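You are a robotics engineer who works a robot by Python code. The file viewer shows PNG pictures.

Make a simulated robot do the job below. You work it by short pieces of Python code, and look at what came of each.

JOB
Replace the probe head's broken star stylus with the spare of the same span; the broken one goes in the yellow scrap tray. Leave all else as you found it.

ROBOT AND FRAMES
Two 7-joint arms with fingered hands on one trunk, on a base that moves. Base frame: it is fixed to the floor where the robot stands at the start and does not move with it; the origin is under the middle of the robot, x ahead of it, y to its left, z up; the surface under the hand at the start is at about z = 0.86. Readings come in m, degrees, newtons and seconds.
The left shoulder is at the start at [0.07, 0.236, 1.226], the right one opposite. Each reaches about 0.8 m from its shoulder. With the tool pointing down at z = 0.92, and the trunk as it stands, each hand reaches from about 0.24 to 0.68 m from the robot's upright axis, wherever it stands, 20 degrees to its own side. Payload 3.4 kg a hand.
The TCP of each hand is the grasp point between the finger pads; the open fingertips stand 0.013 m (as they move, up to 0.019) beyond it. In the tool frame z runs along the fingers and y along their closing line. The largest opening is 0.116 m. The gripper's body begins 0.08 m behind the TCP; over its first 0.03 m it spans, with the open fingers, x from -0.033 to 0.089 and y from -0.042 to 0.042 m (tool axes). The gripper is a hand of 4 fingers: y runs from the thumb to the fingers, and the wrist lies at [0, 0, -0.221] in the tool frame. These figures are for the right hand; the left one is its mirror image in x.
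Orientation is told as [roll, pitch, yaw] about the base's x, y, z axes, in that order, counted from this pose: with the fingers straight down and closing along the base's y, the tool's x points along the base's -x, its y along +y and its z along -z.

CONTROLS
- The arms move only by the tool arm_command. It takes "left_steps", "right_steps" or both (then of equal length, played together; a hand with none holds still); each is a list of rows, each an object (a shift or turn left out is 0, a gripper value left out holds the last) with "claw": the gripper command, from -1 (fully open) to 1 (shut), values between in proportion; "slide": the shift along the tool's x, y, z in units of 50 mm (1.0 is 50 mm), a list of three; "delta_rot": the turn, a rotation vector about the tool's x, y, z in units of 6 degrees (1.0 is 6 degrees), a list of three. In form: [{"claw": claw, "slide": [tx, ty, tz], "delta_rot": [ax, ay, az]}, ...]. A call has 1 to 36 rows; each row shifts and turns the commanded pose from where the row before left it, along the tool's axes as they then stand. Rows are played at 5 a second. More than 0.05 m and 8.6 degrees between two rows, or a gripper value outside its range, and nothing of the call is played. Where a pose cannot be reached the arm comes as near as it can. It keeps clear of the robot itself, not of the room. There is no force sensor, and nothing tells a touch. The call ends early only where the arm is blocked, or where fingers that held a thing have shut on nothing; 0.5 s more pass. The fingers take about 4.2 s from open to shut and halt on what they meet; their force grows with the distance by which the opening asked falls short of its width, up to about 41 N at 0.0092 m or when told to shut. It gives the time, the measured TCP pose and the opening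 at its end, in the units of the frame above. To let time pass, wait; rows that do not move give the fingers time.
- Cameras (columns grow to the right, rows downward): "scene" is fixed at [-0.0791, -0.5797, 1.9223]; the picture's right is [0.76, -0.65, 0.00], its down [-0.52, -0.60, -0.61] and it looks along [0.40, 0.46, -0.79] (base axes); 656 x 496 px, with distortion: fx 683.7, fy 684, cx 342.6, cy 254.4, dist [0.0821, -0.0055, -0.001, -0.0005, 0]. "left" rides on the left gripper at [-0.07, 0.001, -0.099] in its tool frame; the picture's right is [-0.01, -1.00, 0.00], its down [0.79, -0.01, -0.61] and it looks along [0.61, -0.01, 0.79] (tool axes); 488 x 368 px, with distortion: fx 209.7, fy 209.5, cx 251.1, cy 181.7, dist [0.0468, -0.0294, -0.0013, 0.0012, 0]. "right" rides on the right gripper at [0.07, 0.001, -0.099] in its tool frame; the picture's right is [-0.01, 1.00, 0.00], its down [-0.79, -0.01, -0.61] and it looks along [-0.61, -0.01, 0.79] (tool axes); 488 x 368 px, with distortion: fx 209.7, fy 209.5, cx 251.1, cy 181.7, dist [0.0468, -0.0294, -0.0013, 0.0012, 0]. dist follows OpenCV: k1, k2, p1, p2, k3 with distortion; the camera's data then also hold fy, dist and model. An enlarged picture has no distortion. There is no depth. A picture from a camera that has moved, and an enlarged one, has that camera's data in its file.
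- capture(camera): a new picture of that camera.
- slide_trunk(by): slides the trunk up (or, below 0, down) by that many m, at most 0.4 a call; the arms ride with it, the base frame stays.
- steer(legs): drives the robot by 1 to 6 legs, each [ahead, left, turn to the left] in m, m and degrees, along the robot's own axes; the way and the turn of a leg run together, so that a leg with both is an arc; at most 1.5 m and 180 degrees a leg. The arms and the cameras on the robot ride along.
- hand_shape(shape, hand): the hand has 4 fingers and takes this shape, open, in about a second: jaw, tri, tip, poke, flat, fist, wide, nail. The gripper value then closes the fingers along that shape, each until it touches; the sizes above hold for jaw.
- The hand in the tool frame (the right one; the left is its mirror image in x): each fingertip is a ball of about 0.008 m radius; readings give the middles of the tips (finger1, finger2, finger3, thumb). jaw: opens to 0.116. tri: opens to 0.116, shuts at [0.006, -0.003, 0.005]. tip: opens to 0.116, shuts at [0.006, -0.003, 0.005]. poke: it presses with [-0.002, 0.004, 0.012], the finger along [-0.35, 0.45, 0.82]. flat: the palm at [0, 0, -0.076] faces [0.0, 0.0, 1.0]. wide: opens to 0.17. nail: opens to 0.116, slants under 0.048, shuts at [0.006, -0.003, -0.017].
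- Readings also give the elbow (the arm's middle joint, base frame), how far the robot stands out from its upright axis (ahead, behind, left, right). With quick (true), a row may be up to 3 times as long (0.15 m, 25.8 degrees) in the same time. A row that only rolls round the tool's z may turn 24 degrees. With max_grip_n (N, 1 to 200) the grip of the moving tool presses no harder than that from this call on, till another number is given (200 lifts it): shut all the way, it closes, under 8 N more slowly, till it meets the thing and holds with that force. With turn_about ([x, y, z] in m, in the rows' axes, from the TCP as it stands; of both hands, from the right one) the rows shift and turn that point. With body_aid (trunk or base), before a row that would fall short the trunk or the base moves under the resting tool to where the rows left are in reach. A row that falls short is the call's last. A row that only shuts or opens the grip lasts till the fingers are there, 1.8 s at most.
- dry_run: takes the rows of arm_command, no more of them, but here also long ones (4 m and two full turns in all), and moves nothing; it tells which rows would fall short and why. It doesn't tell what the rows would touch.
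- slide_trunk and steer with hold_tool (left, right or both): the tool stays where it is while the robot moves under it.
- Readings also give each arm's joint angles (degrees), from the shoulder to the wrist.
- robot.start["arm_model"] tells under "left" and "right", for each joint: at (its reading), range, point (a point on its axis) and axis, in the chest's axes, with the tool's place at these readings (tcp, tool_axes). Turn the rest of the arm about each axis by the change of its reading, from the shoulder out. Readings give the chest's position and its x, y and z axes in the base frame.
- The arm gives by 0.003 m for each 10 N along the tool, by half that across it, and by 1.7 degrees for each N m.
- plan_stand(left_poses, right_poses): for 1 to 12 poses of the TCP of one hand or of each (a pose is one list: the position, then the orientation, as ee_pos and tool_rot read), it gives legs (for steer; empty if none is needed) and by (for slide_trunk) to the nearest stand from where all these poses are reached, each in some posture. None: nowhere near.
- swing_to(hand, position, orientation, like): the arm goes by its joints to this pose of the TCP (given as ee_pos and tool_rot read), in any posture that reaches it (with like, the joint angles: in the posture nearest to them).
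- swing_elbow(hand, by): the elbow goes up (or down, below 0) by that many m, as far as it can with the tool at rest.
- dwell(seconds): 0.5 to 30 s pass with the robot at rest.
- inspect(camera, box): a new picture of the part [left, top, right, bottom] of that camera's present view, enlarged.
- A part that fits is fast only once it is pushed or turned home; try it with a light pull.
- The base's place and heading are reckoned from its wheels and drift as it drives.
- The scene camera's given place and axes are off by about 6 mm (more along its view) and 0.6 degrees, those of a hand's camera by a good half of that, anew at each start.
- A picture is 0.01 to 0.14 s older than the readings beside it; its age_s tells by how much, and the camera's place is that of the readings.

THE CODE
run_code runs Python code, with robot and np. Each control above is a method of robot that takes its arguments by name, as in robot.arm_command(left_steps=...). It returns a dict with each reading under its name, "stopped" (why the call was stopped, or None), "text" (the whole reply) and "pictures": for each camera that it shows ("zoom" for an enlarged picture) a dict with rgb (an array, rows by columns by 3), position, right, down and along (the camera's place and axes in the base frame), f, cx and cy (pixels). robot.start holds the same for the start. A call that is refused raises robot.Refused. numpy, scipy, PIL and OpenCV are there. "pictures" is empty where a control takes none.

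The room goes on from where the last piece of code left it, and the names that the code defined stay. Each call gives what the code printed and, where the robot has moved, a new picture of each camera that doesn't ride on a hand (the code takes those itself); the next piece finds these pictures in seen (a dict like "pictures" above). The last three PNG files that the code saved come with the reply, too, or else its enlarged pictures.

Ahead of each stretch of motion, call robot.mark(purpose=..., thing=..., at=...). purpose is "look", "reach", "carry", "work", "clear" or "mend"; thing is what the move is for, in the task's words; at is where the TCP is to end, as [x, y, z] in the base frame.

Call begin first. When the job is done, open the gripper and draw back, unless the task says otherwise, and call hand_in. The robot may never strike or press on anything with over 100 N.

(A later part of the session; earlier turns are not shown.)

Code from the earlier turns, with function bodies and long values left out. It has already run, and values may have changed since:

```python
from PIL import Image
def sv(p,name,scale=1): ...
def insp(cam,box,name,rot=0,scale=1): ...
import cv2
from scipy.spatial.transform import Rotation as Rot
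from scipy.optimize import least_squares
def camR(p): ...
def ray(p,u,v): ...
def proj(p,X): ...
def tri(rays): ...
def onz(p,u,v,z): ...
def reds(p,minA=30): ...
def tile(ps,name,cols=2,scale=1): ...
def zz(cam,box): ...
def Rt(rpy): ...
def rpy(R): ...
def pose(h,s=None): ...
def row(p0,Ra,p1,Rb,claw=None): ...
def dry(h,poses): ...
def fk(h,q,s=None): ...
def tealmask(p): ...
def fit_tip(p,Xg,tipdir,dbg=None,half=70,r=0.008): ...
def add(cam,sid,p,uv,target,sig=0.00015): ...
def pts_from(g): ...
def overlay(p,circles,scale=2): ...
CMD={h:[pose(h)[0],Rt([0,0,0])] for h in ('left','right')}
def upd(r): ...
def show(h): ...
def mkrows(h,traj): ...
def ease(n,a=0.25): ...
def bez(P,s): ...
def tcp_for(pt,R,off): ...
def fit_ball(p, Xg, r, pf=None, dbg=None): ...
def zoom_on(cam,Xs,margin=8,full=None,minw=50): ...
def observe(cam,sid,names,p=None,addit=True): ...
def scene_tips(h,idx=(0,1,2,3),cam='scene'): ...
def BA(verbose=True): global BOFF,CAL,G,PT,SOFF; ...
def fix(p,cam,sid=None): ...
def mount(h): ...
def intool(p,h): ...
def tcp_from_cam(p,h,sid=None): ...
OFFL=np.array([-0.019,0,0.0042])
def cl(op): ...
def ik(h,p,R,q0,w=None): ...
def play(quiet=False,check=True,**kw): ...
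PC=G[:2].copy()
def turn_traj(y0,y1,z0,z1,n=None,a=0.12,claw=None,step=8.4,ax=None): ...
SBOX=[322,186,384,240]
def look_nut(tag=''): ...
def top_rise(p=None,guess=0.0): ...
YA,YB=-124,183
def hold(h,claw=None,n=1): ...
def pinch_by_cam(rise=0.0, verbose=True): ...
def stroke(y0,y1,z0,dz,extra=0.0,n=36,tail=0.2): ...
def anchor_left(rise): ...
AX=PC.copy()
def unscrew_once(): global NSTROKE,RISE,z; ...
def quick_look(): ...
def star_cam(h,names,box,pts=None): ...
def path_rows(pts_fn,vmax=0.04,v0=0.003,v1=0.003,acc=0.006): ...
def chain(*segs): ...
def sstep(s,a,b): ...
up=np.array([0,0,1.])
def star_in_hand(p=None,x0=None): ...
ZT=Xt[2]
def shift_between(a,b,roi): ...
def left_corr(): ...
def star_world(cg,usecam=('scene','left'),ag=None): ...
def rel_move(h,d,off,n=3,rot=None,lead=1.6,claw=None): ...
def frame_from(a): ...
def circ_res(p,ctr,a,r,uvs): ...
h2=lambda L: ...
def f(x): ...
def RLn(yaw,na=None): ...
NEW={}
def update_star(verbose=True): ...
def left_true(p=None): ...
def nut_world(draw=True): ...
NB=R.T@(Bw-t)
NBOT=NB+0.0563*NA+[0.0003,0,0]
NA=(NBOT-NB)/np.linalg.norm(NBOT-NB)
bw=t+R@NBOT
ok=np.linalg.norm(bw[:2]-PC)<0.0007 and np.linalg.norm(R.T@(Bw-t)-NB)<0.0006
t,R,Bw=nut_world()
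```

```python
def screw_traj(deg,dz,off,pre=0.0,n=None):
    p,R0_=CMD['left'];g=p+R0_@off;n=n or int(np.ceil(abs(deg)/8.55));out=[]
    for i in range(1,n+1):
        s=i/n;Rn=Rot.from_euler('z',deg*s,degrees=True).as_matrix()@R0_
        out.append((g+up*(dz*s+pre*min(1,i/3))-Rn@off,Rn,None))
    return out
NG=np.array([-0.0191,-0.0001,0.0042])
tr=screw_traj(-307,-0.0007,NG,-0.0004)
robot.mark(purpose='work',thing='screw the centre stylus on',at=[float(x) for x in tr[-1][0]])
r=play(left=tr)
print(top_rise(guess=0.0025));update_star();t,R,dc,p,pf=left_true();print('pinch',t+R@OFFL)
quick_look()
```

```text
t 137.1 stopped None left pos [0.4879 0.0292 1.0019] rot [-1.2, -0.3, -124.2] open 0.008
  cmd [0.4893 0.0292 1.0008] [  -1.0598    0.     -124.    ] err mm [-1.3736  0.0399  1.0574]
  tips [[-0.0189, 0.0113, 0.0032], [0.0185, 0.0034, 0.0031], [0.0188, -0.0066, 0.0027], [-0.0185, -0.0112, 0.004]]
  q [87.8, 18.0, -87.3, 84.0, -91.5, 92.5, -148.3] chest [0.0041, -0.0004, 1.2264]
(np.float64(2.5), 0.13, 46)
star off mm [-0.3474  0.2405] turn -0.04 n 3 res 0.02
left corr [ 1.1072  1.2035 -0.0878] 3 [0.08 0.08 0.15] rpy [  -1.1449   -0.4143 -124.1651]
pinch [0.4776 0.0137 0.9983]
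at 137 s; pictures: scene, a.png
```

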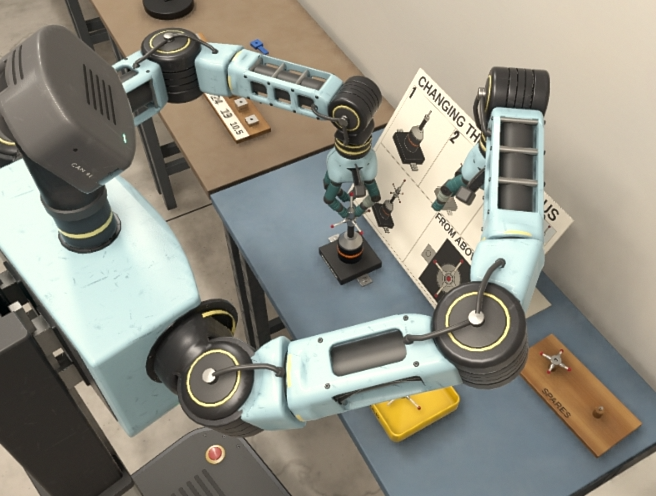

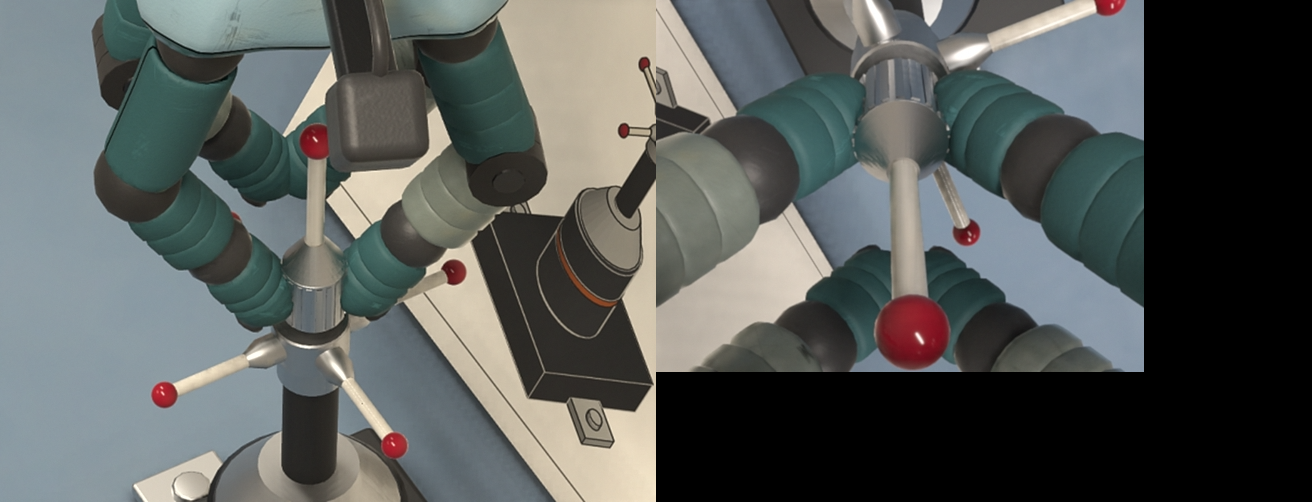

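```python
RISE=0.00256
def regrip_cw(ynow,ystart=YB):
    global RISE
    play(left=hold('left',cl(0.030)),quiet=True)
    t,R,dc,p,pf=left_true();g=t+R@OFFL
    e=rpy(CMD['left'][1]);CMD['left']=[g-CMD['left'][1]@OFFL,CMD['left'][1]]
    z=0.9997+RISE
    play(left=turn_traj(ynow,ystart,g[2]+0.0005,z,step=21),quick=True,check=False,quiet=True)
    t,R,dc,p,pf=left_true();g=t+R@OFFL;tr_=top_rise(guess=RISE);print('open pinch',g,'rise',tr_)
    assert np.linalg.norm(g[:2]-PC)<0.0015 and abs(g[2]-z)<0.002 and abs(tr_[0]/1000-RISE)<0.0003
    RISE=tr_[0]/1000
    play(left=hold('left',1.0),quiet=True,max_grip_n=25)
    t,R,dc,p,pf=left_true();g=t+R@OFFL;print('shut pinch',g);CMD['left']=[g-CMD['left'][1]@OFFL,CMD['left'][1]]
    return g
def screw_once():
    global RISE
    robot.mark(purpose='work',thing='screw the centre stylus on',at=[float(x) for x in tcp_for([*AX,0.999+RISE],Rt([0,0,YA]),OFFL)])
    g=regrip_cw(YA)
    play(left=stroke(YB,YA,g[2],-0.0007))
    RISE-=0.0007;print('rise',top_rise(guess=RISE));a=update_star();assert abs(a)<2
screw_once();screw_once()
quick_look()
```

```text
left corr [-0.1662  0.9712  0.0457] 3 [0.12 0.08 0.19] rpy [  -1.0445   -0.2701 -123.9204]
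left corr [0.9115 1.2753 0.1969] 2 [0.01 0.01] rpy [   0.0721    0.111  -176.782 ]
open pinch [0.4781 0.0135 1.0025] rise (np.float64(2.6), 0.04, 69)
left corr [1.2211 0.9186 0.0278] 2 [0. 0.] rpy [   0.0108    0.1584 -176.9488]
shut pinch [0.478  0.0137 1.0019]
t 152.7 stopped None left pos [0.4878 0.0278 1.0066] rot [-0.1, 0.2, -123.9] open 0.0078
  cmd [0.4883 0.0293 1.0054] [   0.    0. -124.] err mm [-0.5297 -1.5402  1.2296]
  tips [[-0.0191, 0.0113, 0.0039], [0.019, 0.004, 0.0047], [0.0196, -0.0055, 0.0042], [-0.0195, -0.0113, 0.003]]
  q [87.9, 18.6, -87.3, 85.6, -92.4, 92.0, -146.9] chest [0.0033, -0.0005, 1.2295]
rise (np.float64(1.86), 0.08, 44)
star off mm [-0.3472  0.2389] turn -0.04 n 3 res 0.02
left corr [ 0.3038 -0.1515 -0.668 ] 3 [0.05 0.06 0.05] rpy [  -0.1091    0.0434 -123.8283]
left corr [1.4624 0.0673 0.2094] 2 [0. 0.] rpy [  -0.1072   -0.0706 -176.9315]
open pinch [0.4777 0.0139 1.001 ] rise (np.float64(1.9), 0.04, 71)
left corr [ 1.2929  1.213  -0.1623] 2 [0.03 0.03] rpy [  -0.1644   -0.1097 -177.1267]
shut pinch [0.4776 0.0143 1.001 ]
t 168.7 stopped None left pos [0.4889 0.0283 1.0058] rot [-0.4, -0.1, -124.6] open 0.0068
  cmd [0.4883 0.0293 1.0045] [   0.    0. -124.] err mm [ 0.5703 -1.0402  1.2598]
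  tips [[-0.0187, 0.0106, 0.0042], [0.0191, 0.0042, 0.0045], [0.0191, -0.0062, 0.0043], [-0.0183, -0.0112, 0.0038]]
  q [88.0, 18.7, -87.2, 85.3, -92.0, 92.0, -147.9] chest [0.0045, -0.0008, 1.2265]
rise (np.float64(1.14), 0.05, 40)
star off mm [-0.3464  0.2407] turn -0.04 n 3 res 0.02
at 169 s; pictures: scene, a.png
```

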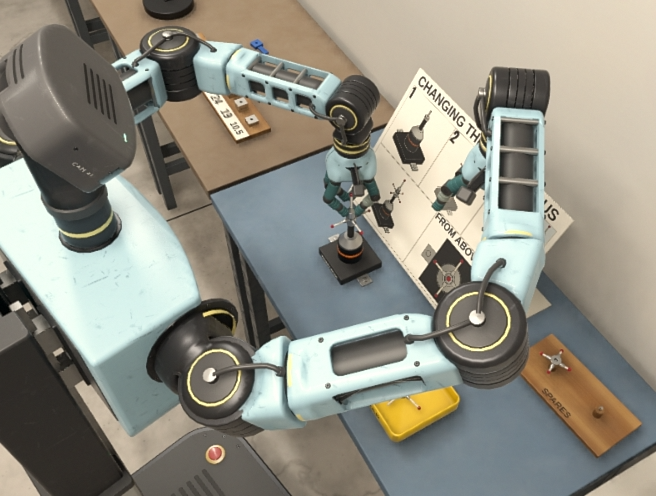

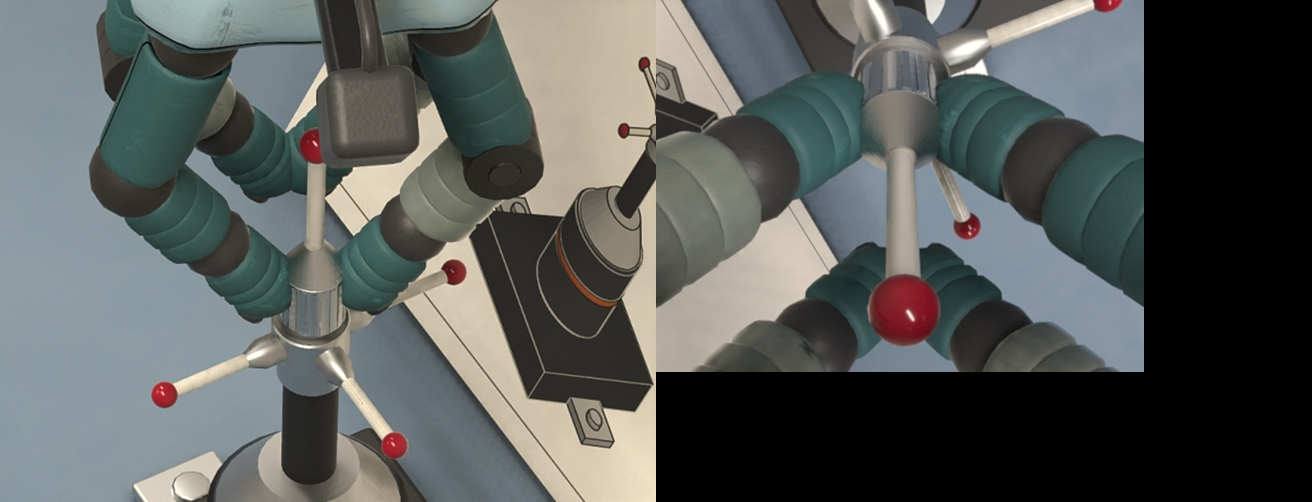

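```python
screw_once()
robot.mark(purpose='work',thing='screw the centre stylus home',at=[float(x) for x in tcp_for([*AX,0.9995],Rt([0,0,-70]),OFFL)])
g=regrip_cw(YA)
left_deg=RISE/0.00082*360;print('degrees left',left_deg)
Yn=YB-(left_deg-30)
play(left=turn_traj(YB,Yn,g[2],g[2]-0.0004,step=8.5))
update_star();print(top_rise())
K=[zz('left',[227,115,277,160])]
def right_look(): return zoom_on('right',[PT['top'],PT['xp'],PT['xm'],PT['ym']],6)
tile([zz('scene',SBOX),right_look(),K[0]],'a.png',3)
```

```text
left corr [ 0.4448 -0.1702  0.4479] 3 [0.09 0.08 0.16] rpy [  -0.2379   -0.2924 -124.2563]
left corr [ 1.0405  0.348  -0.4086] 2 [0.01 0.01] rpy [  -0.0441   -0.11   -177.1419]
open pinch [0.4779 0.0138 1.0002] rise (np.float64(1.2), 0.05, 70)
left corr [-0.158   1.6821  0.1194] 2 [0.02 0.02] rpy [  -0.0969   -0.1066 -177.1652]
shut pinch [0.4779 0.0136 0.9996]
t 183.8 stopped None left pos [0.4865 0.0279 1.004 ] rot [-0.1, 0.2, -124.3] open 0.0057
  cmd [0.4883 0.0293 1.0031] [   0.    0. -124.] err mm [-1.8297 -1.4402  0.8758]
  tips [[-0.0187, 0.0113, 0.0047], [0.0187, 0.0034, 0.004], [0.0185, -0.0061, 0.0038], [-0.0183, -0.0128, 0.0038]]
  q [88.0, 18.6, -87.5, 85.6, -92.3, 91.7, -147.3] chest [0.004, -0.0001, 1.2279]
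rise (np.float64(0.45), 0.02, 41)
star off mm [-0.3474  0.2398] turn -0.04 n 3 res 0.02
left corr [-0.1432  1.5163  0.5621] 3 [0.07 0.09 0.08] rpy [  -0.1058   -0.0514 -124.2602]
left corr [ 1.2508  0.8465 -1.1535] 2 [0. 0.] rpy [  -0.2267   -0.1841 -177.1195]
open pinch [0.4784 0.0133 0.9997] rise (np.float64(0.5), 0.04, 67)
left corr [1.067  0.5699 0.4105] 3 [0.09 0.05 0.04] rpy [  -0.0511   -0.0171 -177.3239]
shut pinch [0.4795 0.0135 0.9989]
degrees left 219.5121951219512
t 196.6 stopped None left pos [0.4524 0.0169 1.0034] rot [0.1, 0.2, -6.7] open 0.0073
  cmd [0.4588 0.0157 1.0027] [ 0.      0.     -6.5122] err mm [-6.4277  1.1566  0.7047]
  tips [[-0.0187, 0.0091, 0.0041], [0.019, 0.0052, 0.0047], [0.0191, -0.0053, 0.0029], [-0.019, -0.0119, 0.0023]]
  q [87.0, 19.0, -86.8, 92.4, -92.7, 92.5, -23.4] chest [0.0012, 0.0015, 1.2278]
star off mm [-0.3653  0.1962] turn -0.12 n 2 res 0.01
None
at 197 s; pictures: scene, a.png
```

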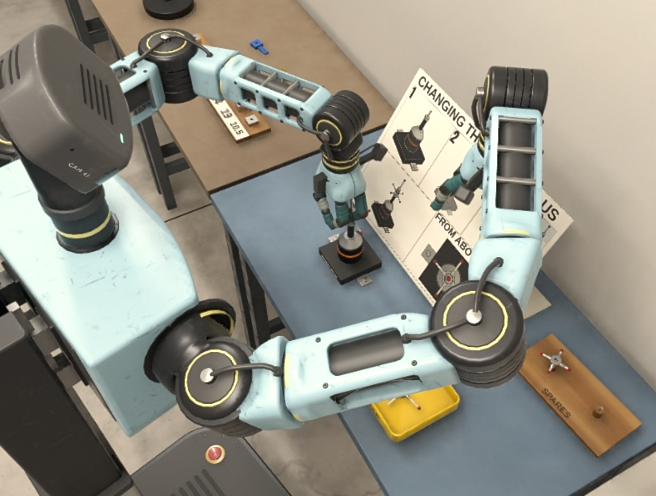

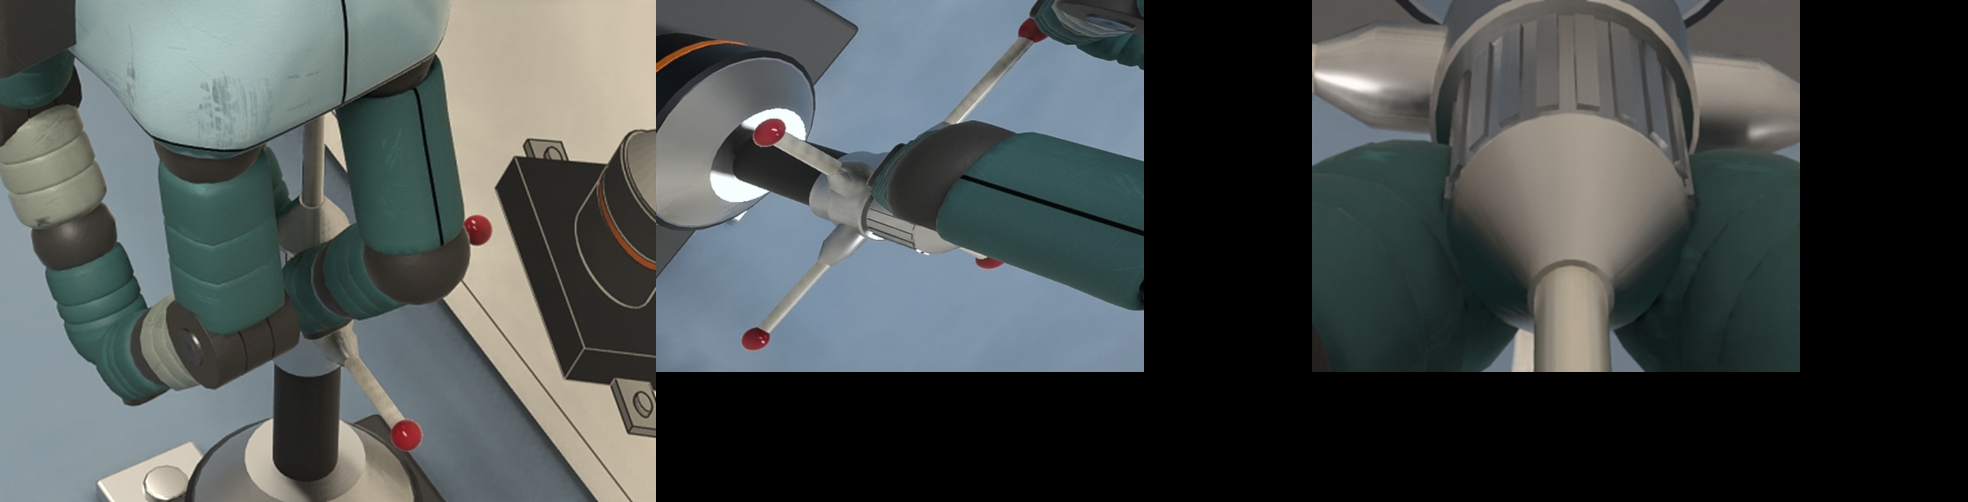

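```python
t,R,dc,p,pf=left_true();print('pinch',t+R@OFFL)
robot.mark(purpose='mend',thing='centre the pinch on the centre stylus again',at=[float(x) for x in tcp_for([*AX,0.9995],Rt([0,0,Yn]),OFFL)])
play(left=hold('left',cl(0.026)))
update_star()
t,R,dc,p,pf=left_true();g=t+R@OFFL;print('pinch',g)
tile([zz('scene',SBOX),right_look(),p],'a.png',3)
```

```text
left corr [ 2.1733  0.411  -1.4467] 2 [0.02 0.02] rpy [ 0.1077  0.0481 -6.7248]
pinch [0.4726 0.0148 0.9983]
t 197.9 stopped None left pos [0.4566 0.0154 1.0047] rot [0.1, -0.1, -6.9] open 0.0271
  cmd [0.4588 0.0157 1.0027] [ 0.      0.     -6.5122] err mm [-2.2277 -0.3434  2.0047]
  tips [[-0.0187, 0.0228, 0.0042], [0.0184, 0.0197, 0.0036], [0.0192, -0.0204, 0.0035], [-0.0178, -0.0217, 0.0045]]
  q [87.2, 19.0, -86.7, 92.4, -92.9, 92.4, -23.6] chest [0.0045, -0.0005, 1.2262]
star off mm [-0.3483  0.2037] turn -0.15 n 2 res 0.02
left corr [ 1.8431 -0.1084 -1.6298] 2 [0.03 0.03] rpy [ 0.0399 -0.1602 -6.8569]
pinch [0.4764 0.0132 0.9993]
at 198 s; pictures: scene, a.png
```

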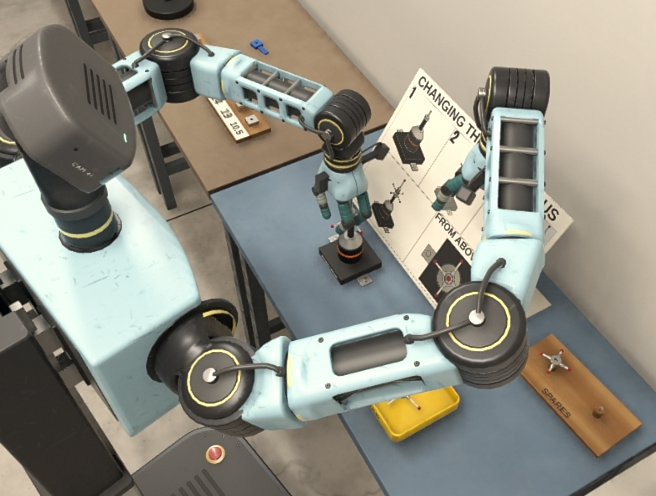

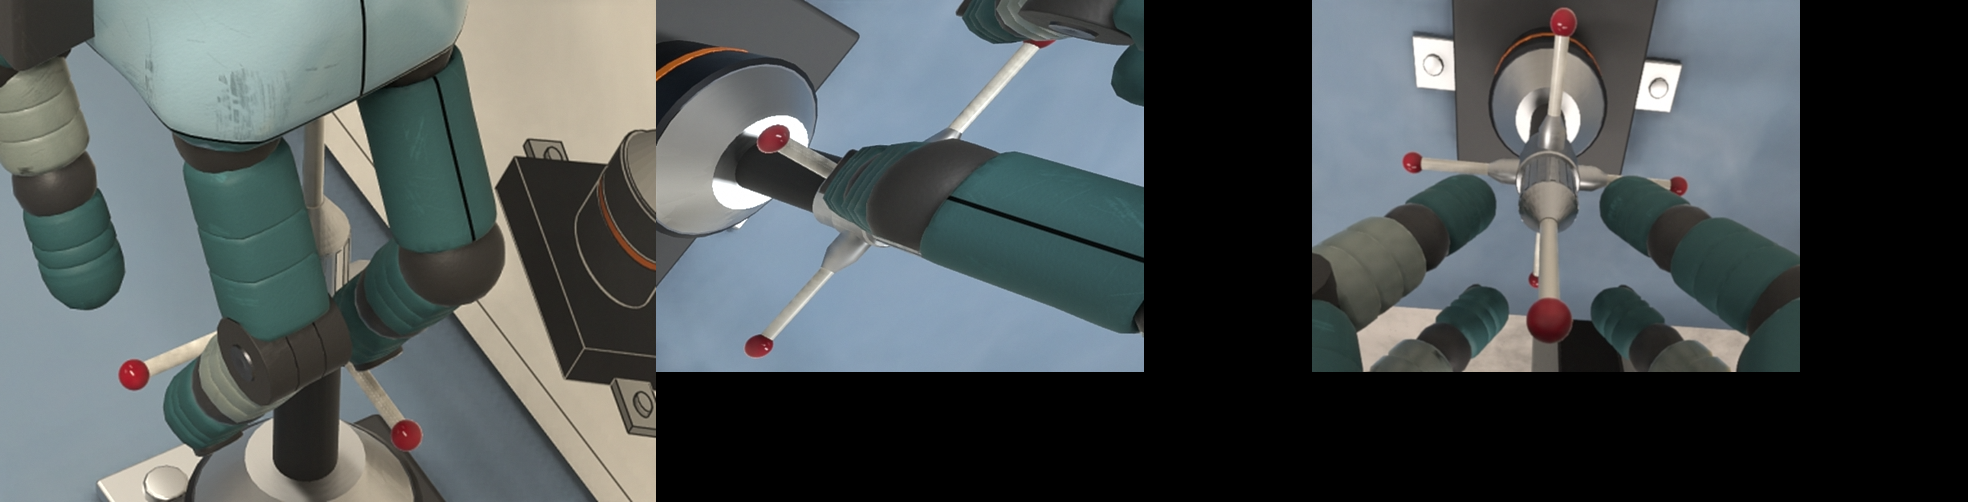

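```python
def left_true2(rise=0.0):
    p=zz('left',[180,45,330,228]);pf=fix(p,'left');rays=[];P_=dict(NEW,top=PT['top']+rise*up)
    for n in P_:
        r0=0.004 if n=='top' else 0.003
        b=fit_ball(p,P_[n],r0,pf)
        if b is None or b[2]<42 or abs(b[1]-r0+0.0001)>0.0002: continue
        rays.append((P_[n],ray(pf,*b[0])[1]))
    o,e=tri(rays);dc=o-pf['position'];t,R=tcp_from_cam(p,'left');g=t+dc+R@OFFL
    print('pinch rel mm',(g[:2]-PC)*1000,round(g[2],4),len(rays),np.round(np.array(e)*1000,2),'rpy',rpy(R));return g,t+dc,R
g,t,R=left_true2(0.00005)
CMD['left']=[g-CMD['left'][1]@OFFL,CMD['left'][1]]
YT=18
play(left=turn_traj(Yn,YT,g[2],0.9995,step=8.5))
g,t,R=left_true2(0.00005)
tile([zz('scene',SBOX),right_look(),zz('left',[227,115,277,160])],'a.png',3)
```

```text
pinch rel mm [-1.3233 -0.3732] 0.9993 3 [0.05 0.02 0.03] rpy [ 0.0399 -0.1602 -6.8569]
t 199.3 stopped None left pos [0.4588 0.0081 1.0027] rot [-0.1, -0.1, 17.8] open 0.0272
  cmd [0.4596 0.0077 1.0037] [ 0.  0. 18.] err mm [-0.835   0.3828 -1.    ]
  tips [[-0.0187, 0.0228, 0.0042], [0.0191, 0.0209, 0.0038], [0.0192, -0.0204, 0.0035], [-0.0178, -0.0217, 0.0045]]
  q [86.9, 17.5, -86.4, 90.9, -93.3, 92.5, 1.0] chest [0.0043, -0.0005, 1.2262]
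pinch rel mm [-0.5926 -0.0275] 0.9991 4 [0.14 0.2  0.08 0.06] rpy [-0.1056 -0.2503 17.8232]
at 199 s; pictures: scene, a.png
```

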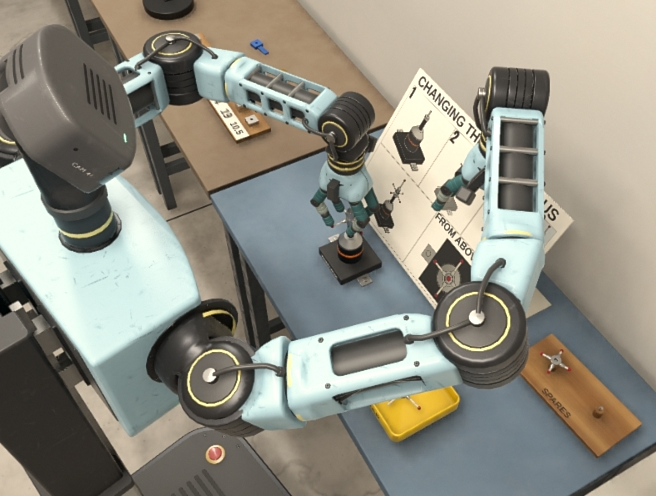

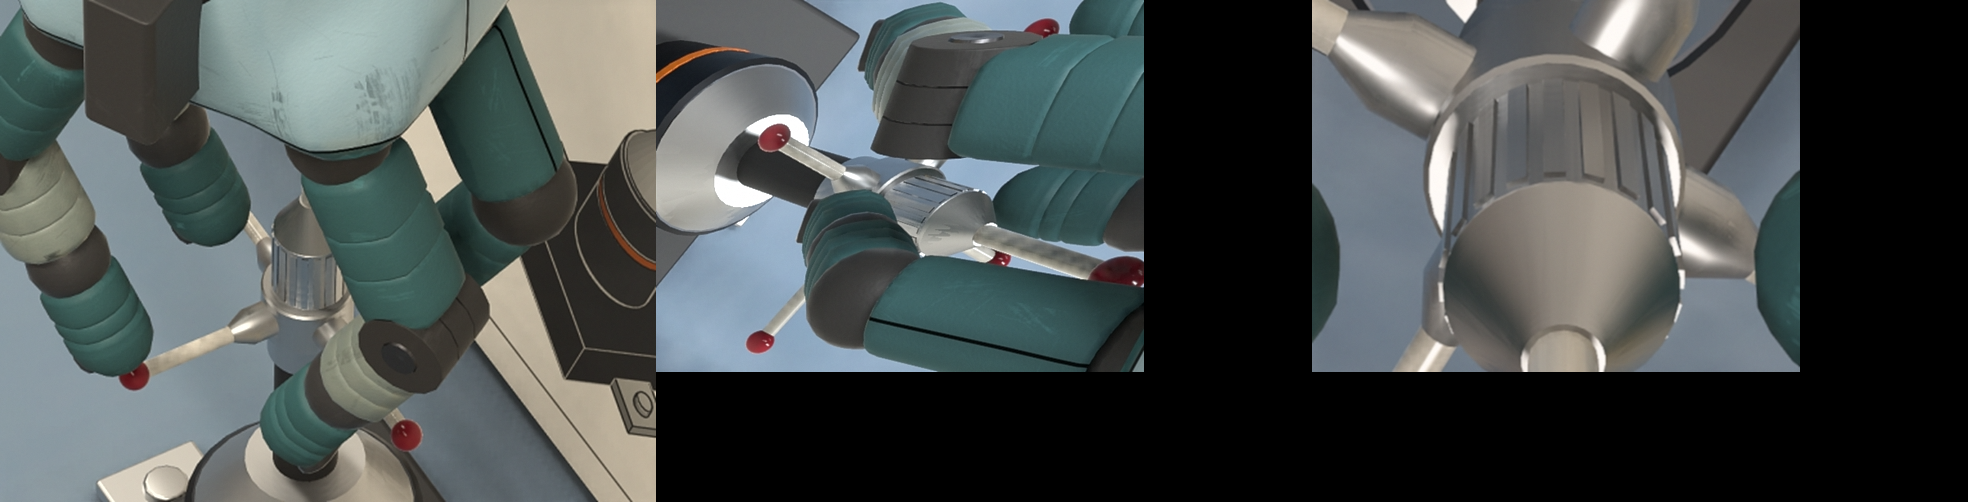

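```python
UW=[]
def knurl(label):
    g,t,R=left_true2(0.0)
    p=zz('left',[227,108,277,156]);pf=fix(p,'left');t0,R0_=tcp_from_cam(p,'left');pf['position']=pf['position']+t-t0
    yaw=rpy(R)[2];az=np.radians(yaw+np.linspace(-50,50,1001));zs=np.linspace(G[2]+0.005,G[2]+0.0235,140)
    A,Z=np.meshgrid(az,zs);P=np.stack([PC[0]+0.0075*np.cos(A),PC[1]+0.0075*np.sin(A),Z],-1).reshape(-1,3)
    uv=proj(pf,P).reshape(140,1001,2).astype(np.float32);im=cv2.remap(p['rgb'],uv[...,0],uv[...,1],cv2.INTER_CUBIC)
    for k in range(0,1001,100): cv2.line(im,(k,0),(k,8),(255,255,0),1)
    cv2.putText(im,'%s yaw %.1f'%(label,yaw),(5,25),0,0.6,(0,255,0),1);UW.append(im)
    Image.fromarray(np.vstack(UW)).save('b.png');return g,p
knurl('open')
robot.mark(purpose='work',thing='tighten the centre stylus',at=[float(x) for x in tcp_for([*AX,0.999],Rt([0,0,-30]),OFFL)])
play(left=hold('left',1.0),quiet=True,max_grip_n=25)
g,p=knurl('shut');update_star()
def tighten(deg):
    global YT,g
    p0,R0_=CMD['left'];gc=p0+R0_@OFFL;corr=np.r_[np.clip((PC-g[:2])*0.7,-0.001,0.001),0];n=int(np.ceil(deg/7.6));tr=[]
    for i in range(1,n+1):
        R=Rt([0,0,YT-deg*i/n]);tr.append((gc+corr*i/n-R@OFFL,R,None))
    play(left=tr);YT-=deg
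    g,p=knurl('turned');a=update_star();tile([zz('scene',SBOX),right_look(),p],'a.png',3)
if np.linalg.norm(g[:2]-PC)<0.0014: tighten(30)
```

```text
pinch rel mm [-0.5985 -0.0266] 0.999 4 [0.14 0.2  0.09 0.05] rpy [-0.1056 -0.2503 17.8232]
pinch rel mm [-0.6028 -0.0238] 0.9987 4 [0.12 0.17 0.04 0.1 ] rpy [-0.1002 -0.2096 17.7527]
star off mm [-0.3746  0.1748] turn -0.09 n 1 res 0.0
t 202.8 stopped None left pos [0.4576 0.0177 1.003 ] rot [0.1, 0.2, -12.3] open 0.0075
  cmd [0.4595 0.0176 1.0037] [  0.   0. -12.] err mm [-1.9422  0.1445 -0.7   ]
  tips [[-0.0194, 0.0114, 0.0041], [0.0193, 0.0041, 0.0045], [0.019, -0.0054, 0.0043], [-0.0187, -0.0119, 0.0031]]
  q [87.1, 19.2, -86.7, 92.0, -92.7, 92.5, -29.6] chest [0.0046, -0.0006, 1.2262]
pinch rel mm [-0.4851  0.1041] 0.9987 3 [0.1  0.14 0.05] rpy [  0.0455   0.1303 -12.1606]
star off mm [-0.5249  0.2337] turn -0.12 n 1 res 0.0
at 203 s; pictures: scene, b.png, a.png
```

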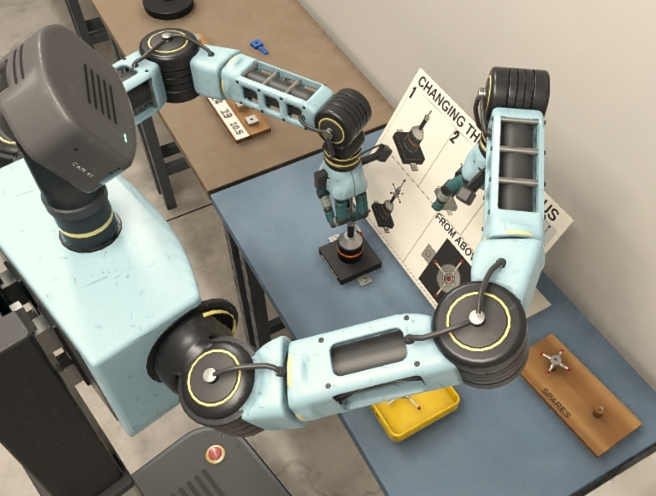

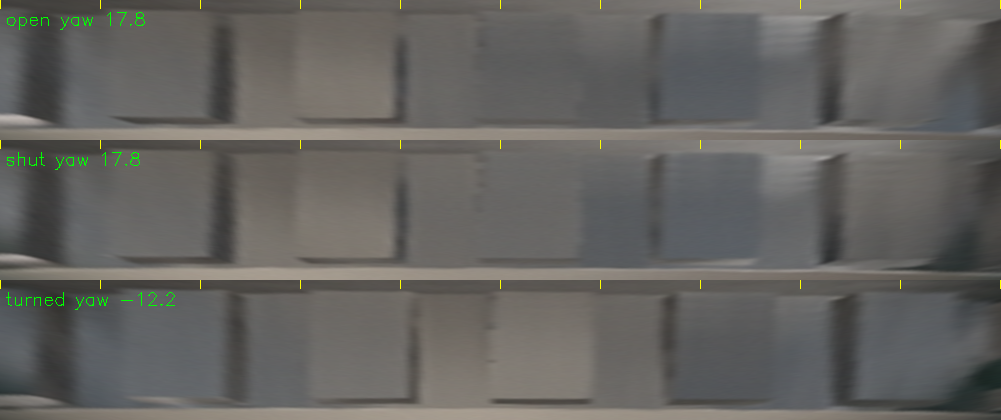

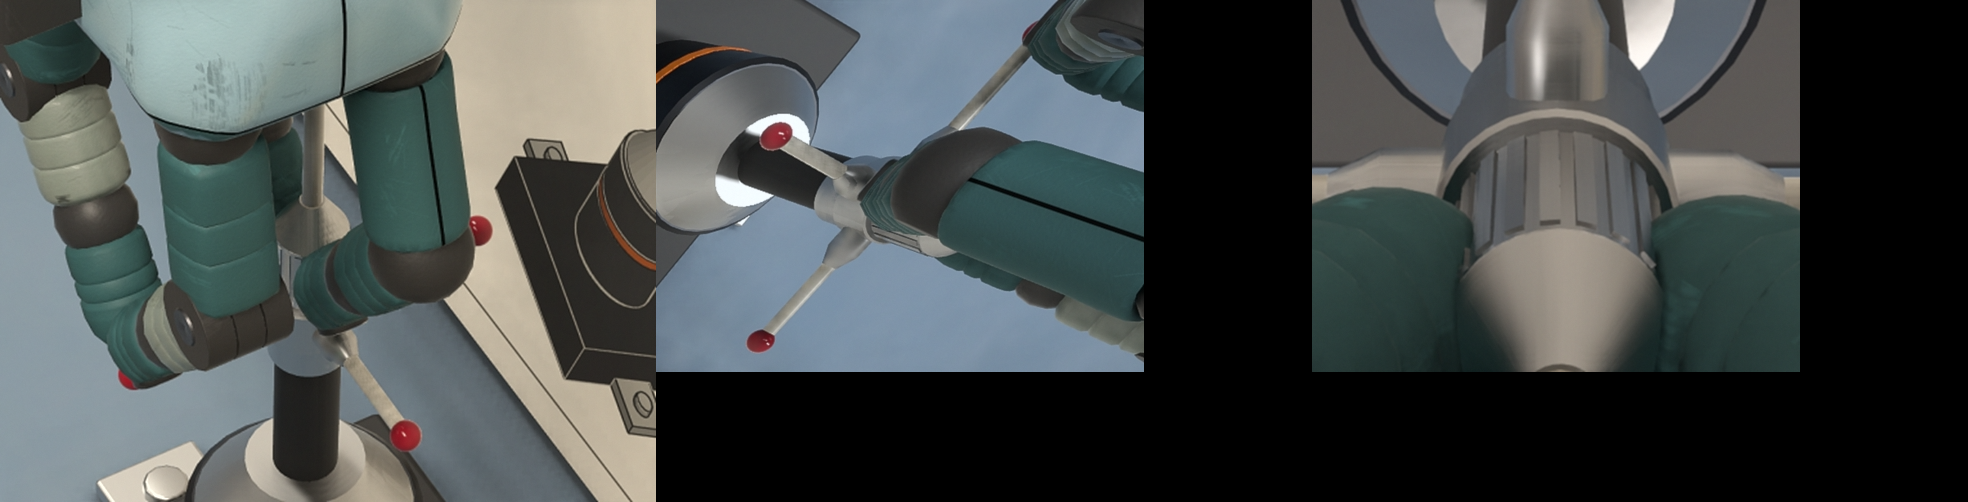

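```python
tighten(12)
```

```text
t 203.7 stopped None left pos [0.4601 0.0208 1.0035] rot [0.0, 0.1, -24.2] open 0.0075
  cmd [0.4611 0.0213 1.0037] [  0.   0. -24.] err mm [-1.0092 -0.4603 -0.2   ]
  tips [[-0.0194, 0.0114, 0.0041], [0.0193, 0.0041, 0.0045], [0.019, -0.0054, 0.0043], [-0.0187, -0.0119, 0.0031]]
  q [87.2, 19.8, -86.8, 92.2, -92.6, 92.4, -42.0] chest [0.004, -0.0003, 1.2262]
pinch rel mm [-0.4322  0.248 ] 0.9987 4 [0.19 0.26 0.25 0.05] rpy [ -0.0848   0.1959 -24.1556]
star off mm [-0.4082  0.1845] turn -0.42 n 3 res 0.05
at 204 s; pictures: scene, b.png, a.png
```

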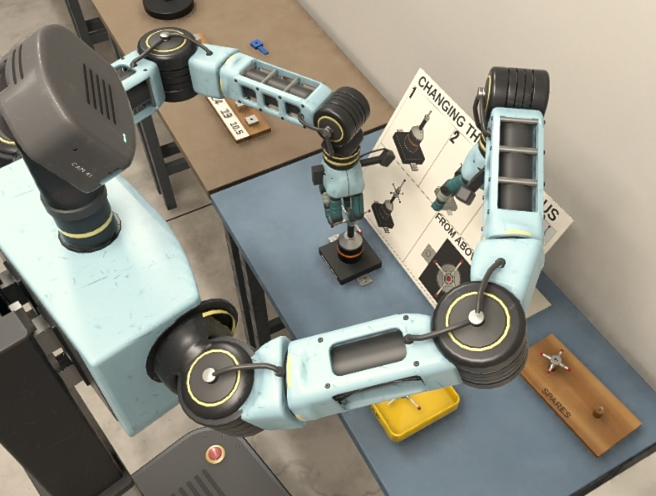

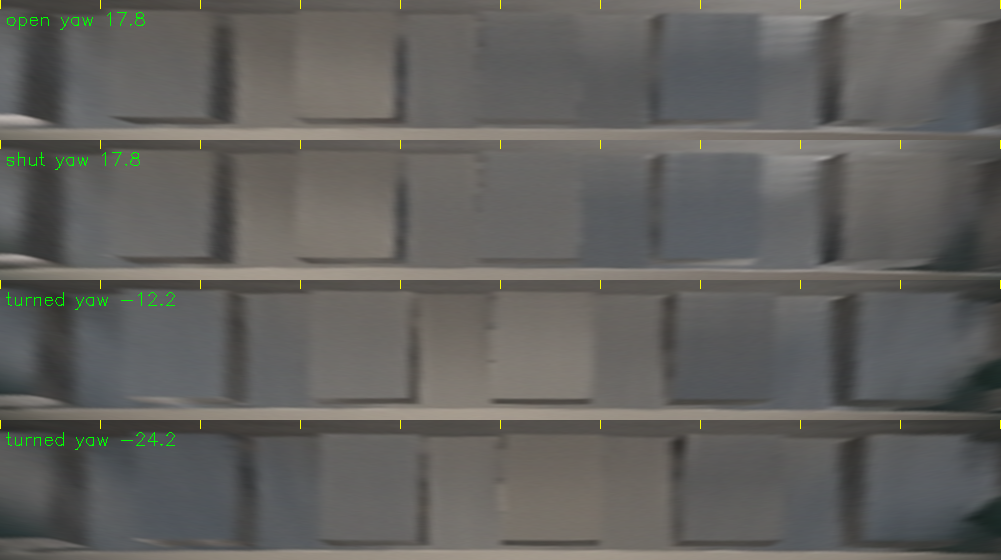

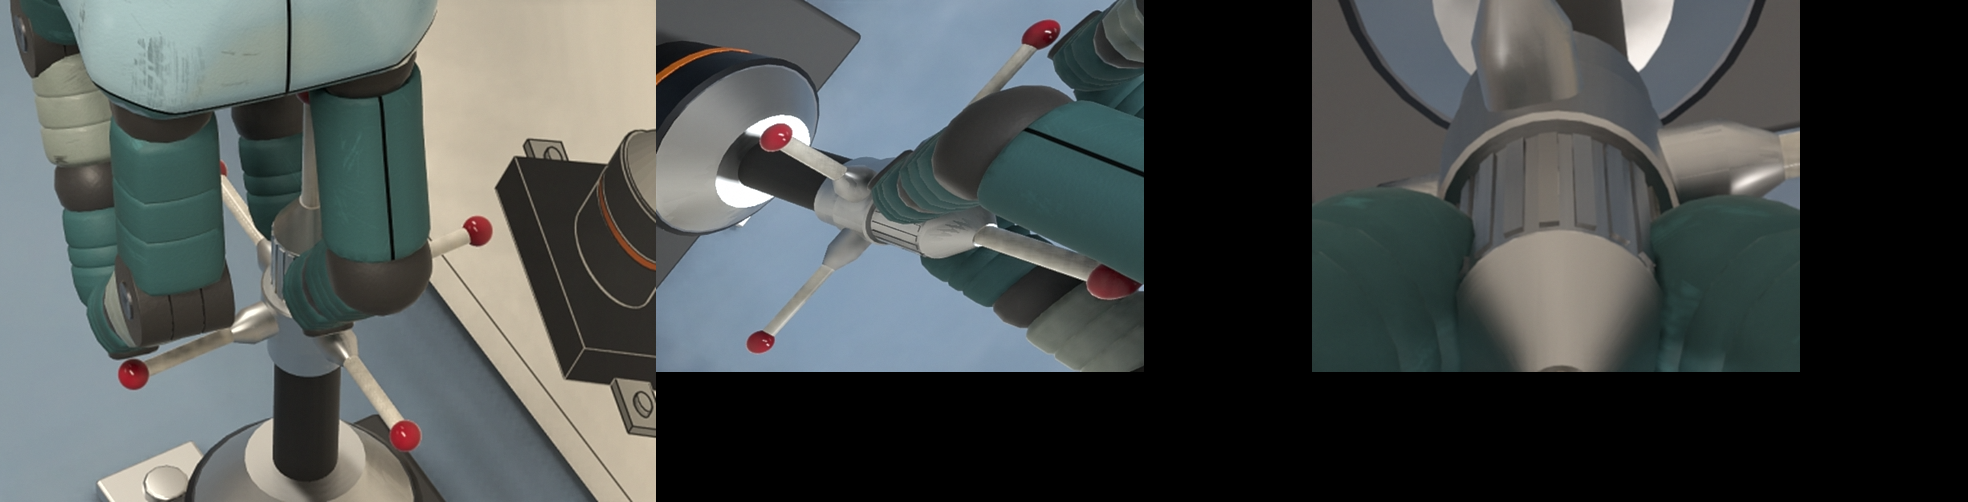

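```python
tighten(12)
```

```text
t 204.6 stopped None left pos [0.4626 0.0245 1.0031] rot [-0.1, -0.2, -36.3] open 0.0075
  cmd [0.4634 0.0245 1.0037] [  0.   0. -36.] err mm [-0.7978 -0.0266 -0.6   ]
  tips [[-0.0194, 0.0114, 0.0041], [0.0193, 0.0041, 0.0045], [0.019, -0.0054, 0.0043], [-0.0187, -0.0119, 0.0031]]
  q [87.2, 20.5, -86.8, 92.4, -92.7, 92.0, -54.5] chest [0.0033, -0.0001, 1.2259]
pinch rel mm [-0.1807  0.1459] 0.9988 4 [0.07 0.1  0.13 0.1 ] rpy [ -0.1044  -0.1663 -36.2155]
star off mm [-0.3944  0.2165] turn -0.57 n 4 res 0.06
at 205 s; pictures: scene, b.png, a.png
```

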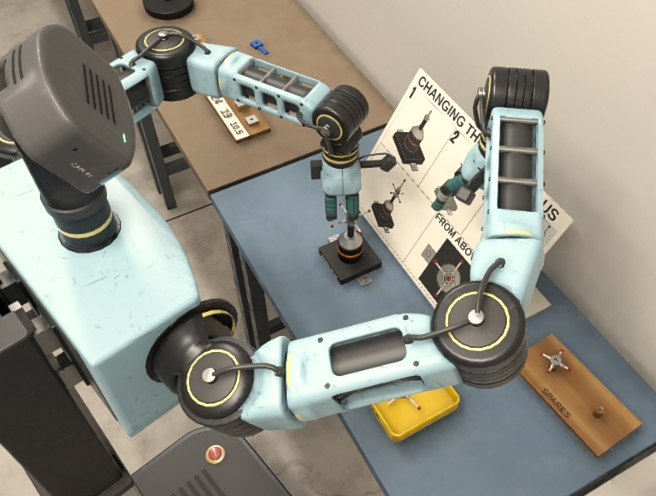

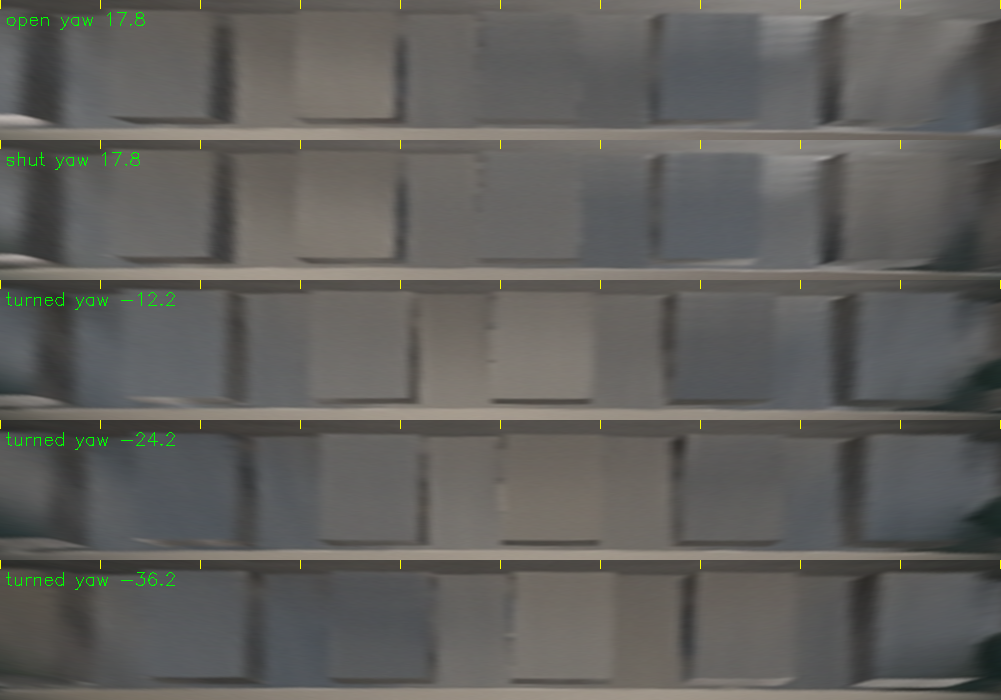

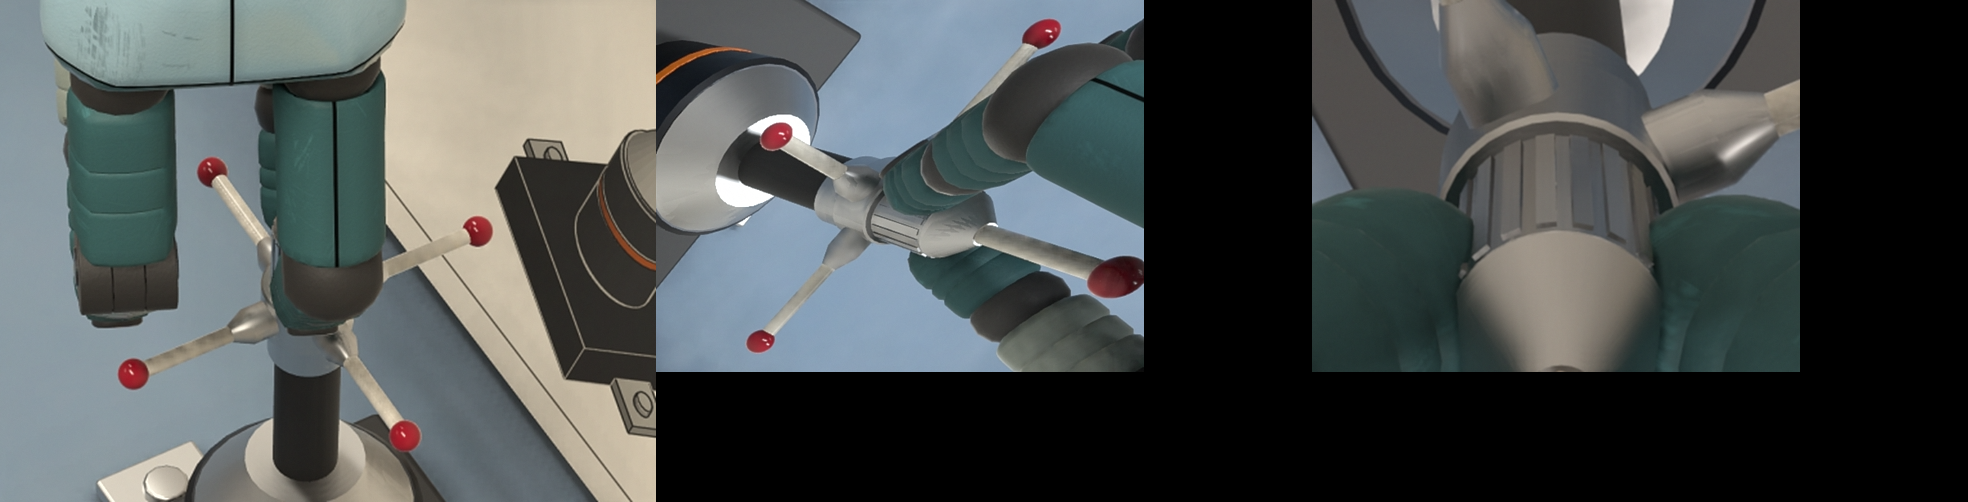

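```python
tighten(12);print(top_rise())
```

```text
t 205.5 stopped None left pos [0.4642 0.0277 1.0039] rot [-0.1, 0.2, -48.4] open 0.0075
  cmd [0.4662 0.0274 1.0037] [  0.   0. -48.] err mm [-1.9821  0.3237  0.2   ]
  tips [[-0.0194, 0.0114, 0.0041], [0.0193, 0.0041, 0.0045], [0.019, -0.0054, 0.0043], [-0.0187, -0.0119, 0.0031]]
  q [87.3, 20.5, -86.9, 91.6, -92.4, 92.2, -67.5] chest [0.0031, 0.0, 1.2259]
pinch rel mm [-0.207   0.3389] 0.9986 4 [0.07 0.13 0.08 0.16] rpy [ -0.1601   0.1788 -48.2831]
star off mm [-0.3966  0.2085] turn -0.65 n 4 res 0.07
None
at 205 s; pictures: scene, b.png, a.png
```

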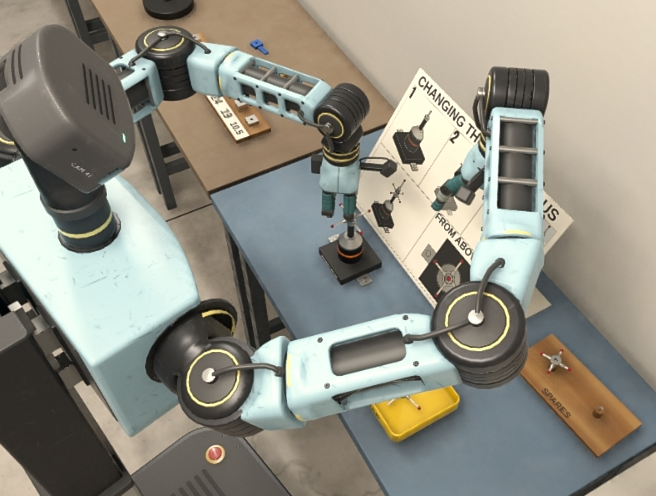

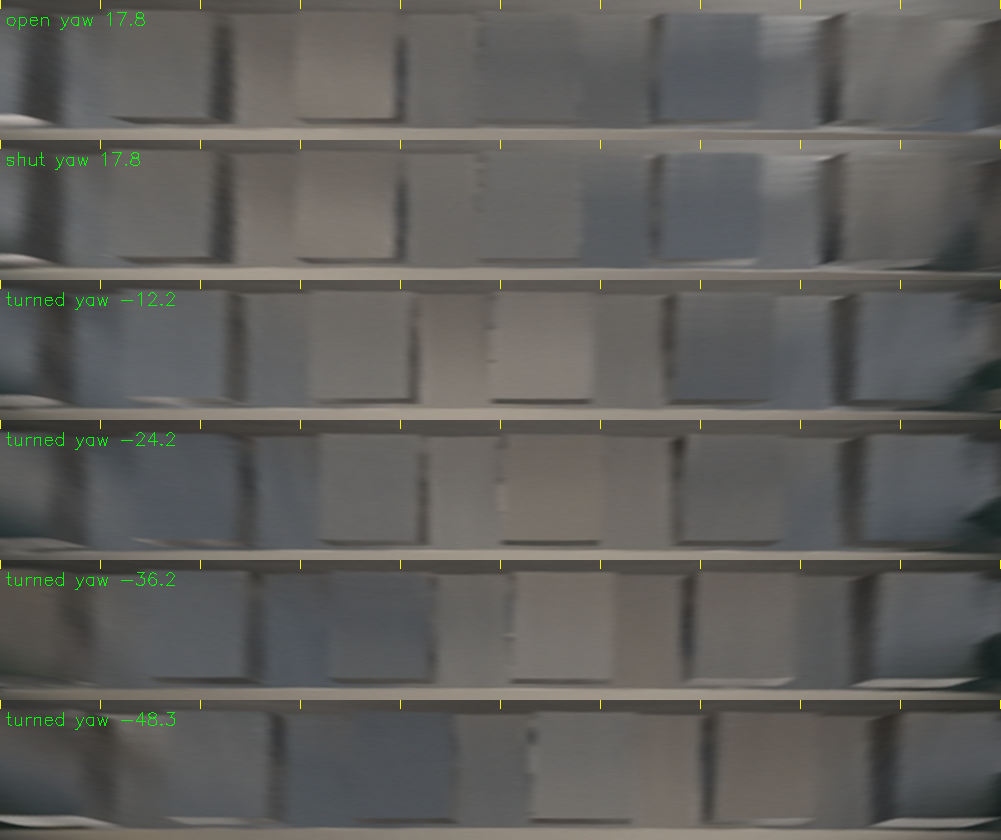

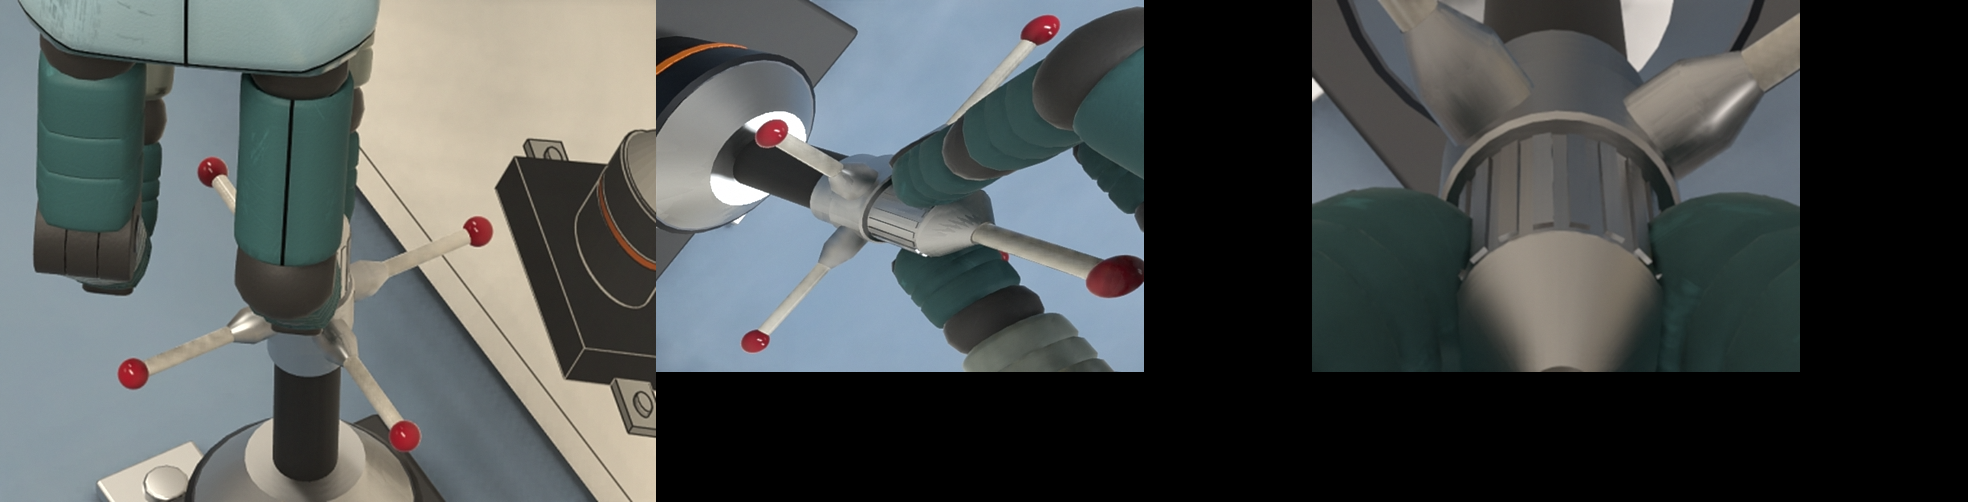

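```python
UW[:]=UW[-2:];tighten(15);print(top_rise())
p=right_look();pf=fix(p,'right');rays=[]
for n in ('xp','xm','ym'):
    b=fit_ball(p,NEW[n],0.003,pf)
    if b: rays.append((NEW[n],ray(pf,*b[0])[1]))
o,e=tri(rays);pf['position']=o;b=fit_ball(p,PT['top'],0.004,pf);print(b,(tri([ray(pf,*b[0]),(PT['top'],up)])[0]-PT['top'])*1000 if b else None)
```

```text
t 206.3 stopped None left pos [0.4694 0.0297 1.0031] rot [-0.2, 0.2, -63.1] open 0.0075
  cmd [0.4704 0.0299 1.0037] [  0.   0. -63.] err mm [-1.0147 -0.2485 -0.6   ]
  tips [[-0.0194, 0.0114, 0.0041], [0.0193, 0.0041, 0.0045], [0.019, -0.0054, 0.0043], [-0.0197, -0.0122, 0.003]]
  q [87.5, 20.6, -87.0, 90.8, -92.3, 92.2, -83.0] chest [0.0032, 0.0002, 1.2259]
pinch rel mm [-0.0227  0.4549] 0.9987 3 [0.1  0.19 0.11] rpy [ -0.2044   0.0397 -63.0763]
star off mm [-0.3961  0.1811] turn -0.75 n 3 res 0.03
(np.float64(-0.19), 0.43, 36)
(array([457.4838, 277.2094]), np.float64(0.003734694536243357), 52) [ 0.1603 -0.0136 -0.1404]
at 206 s; pictures: scene, b.png, a.png
```

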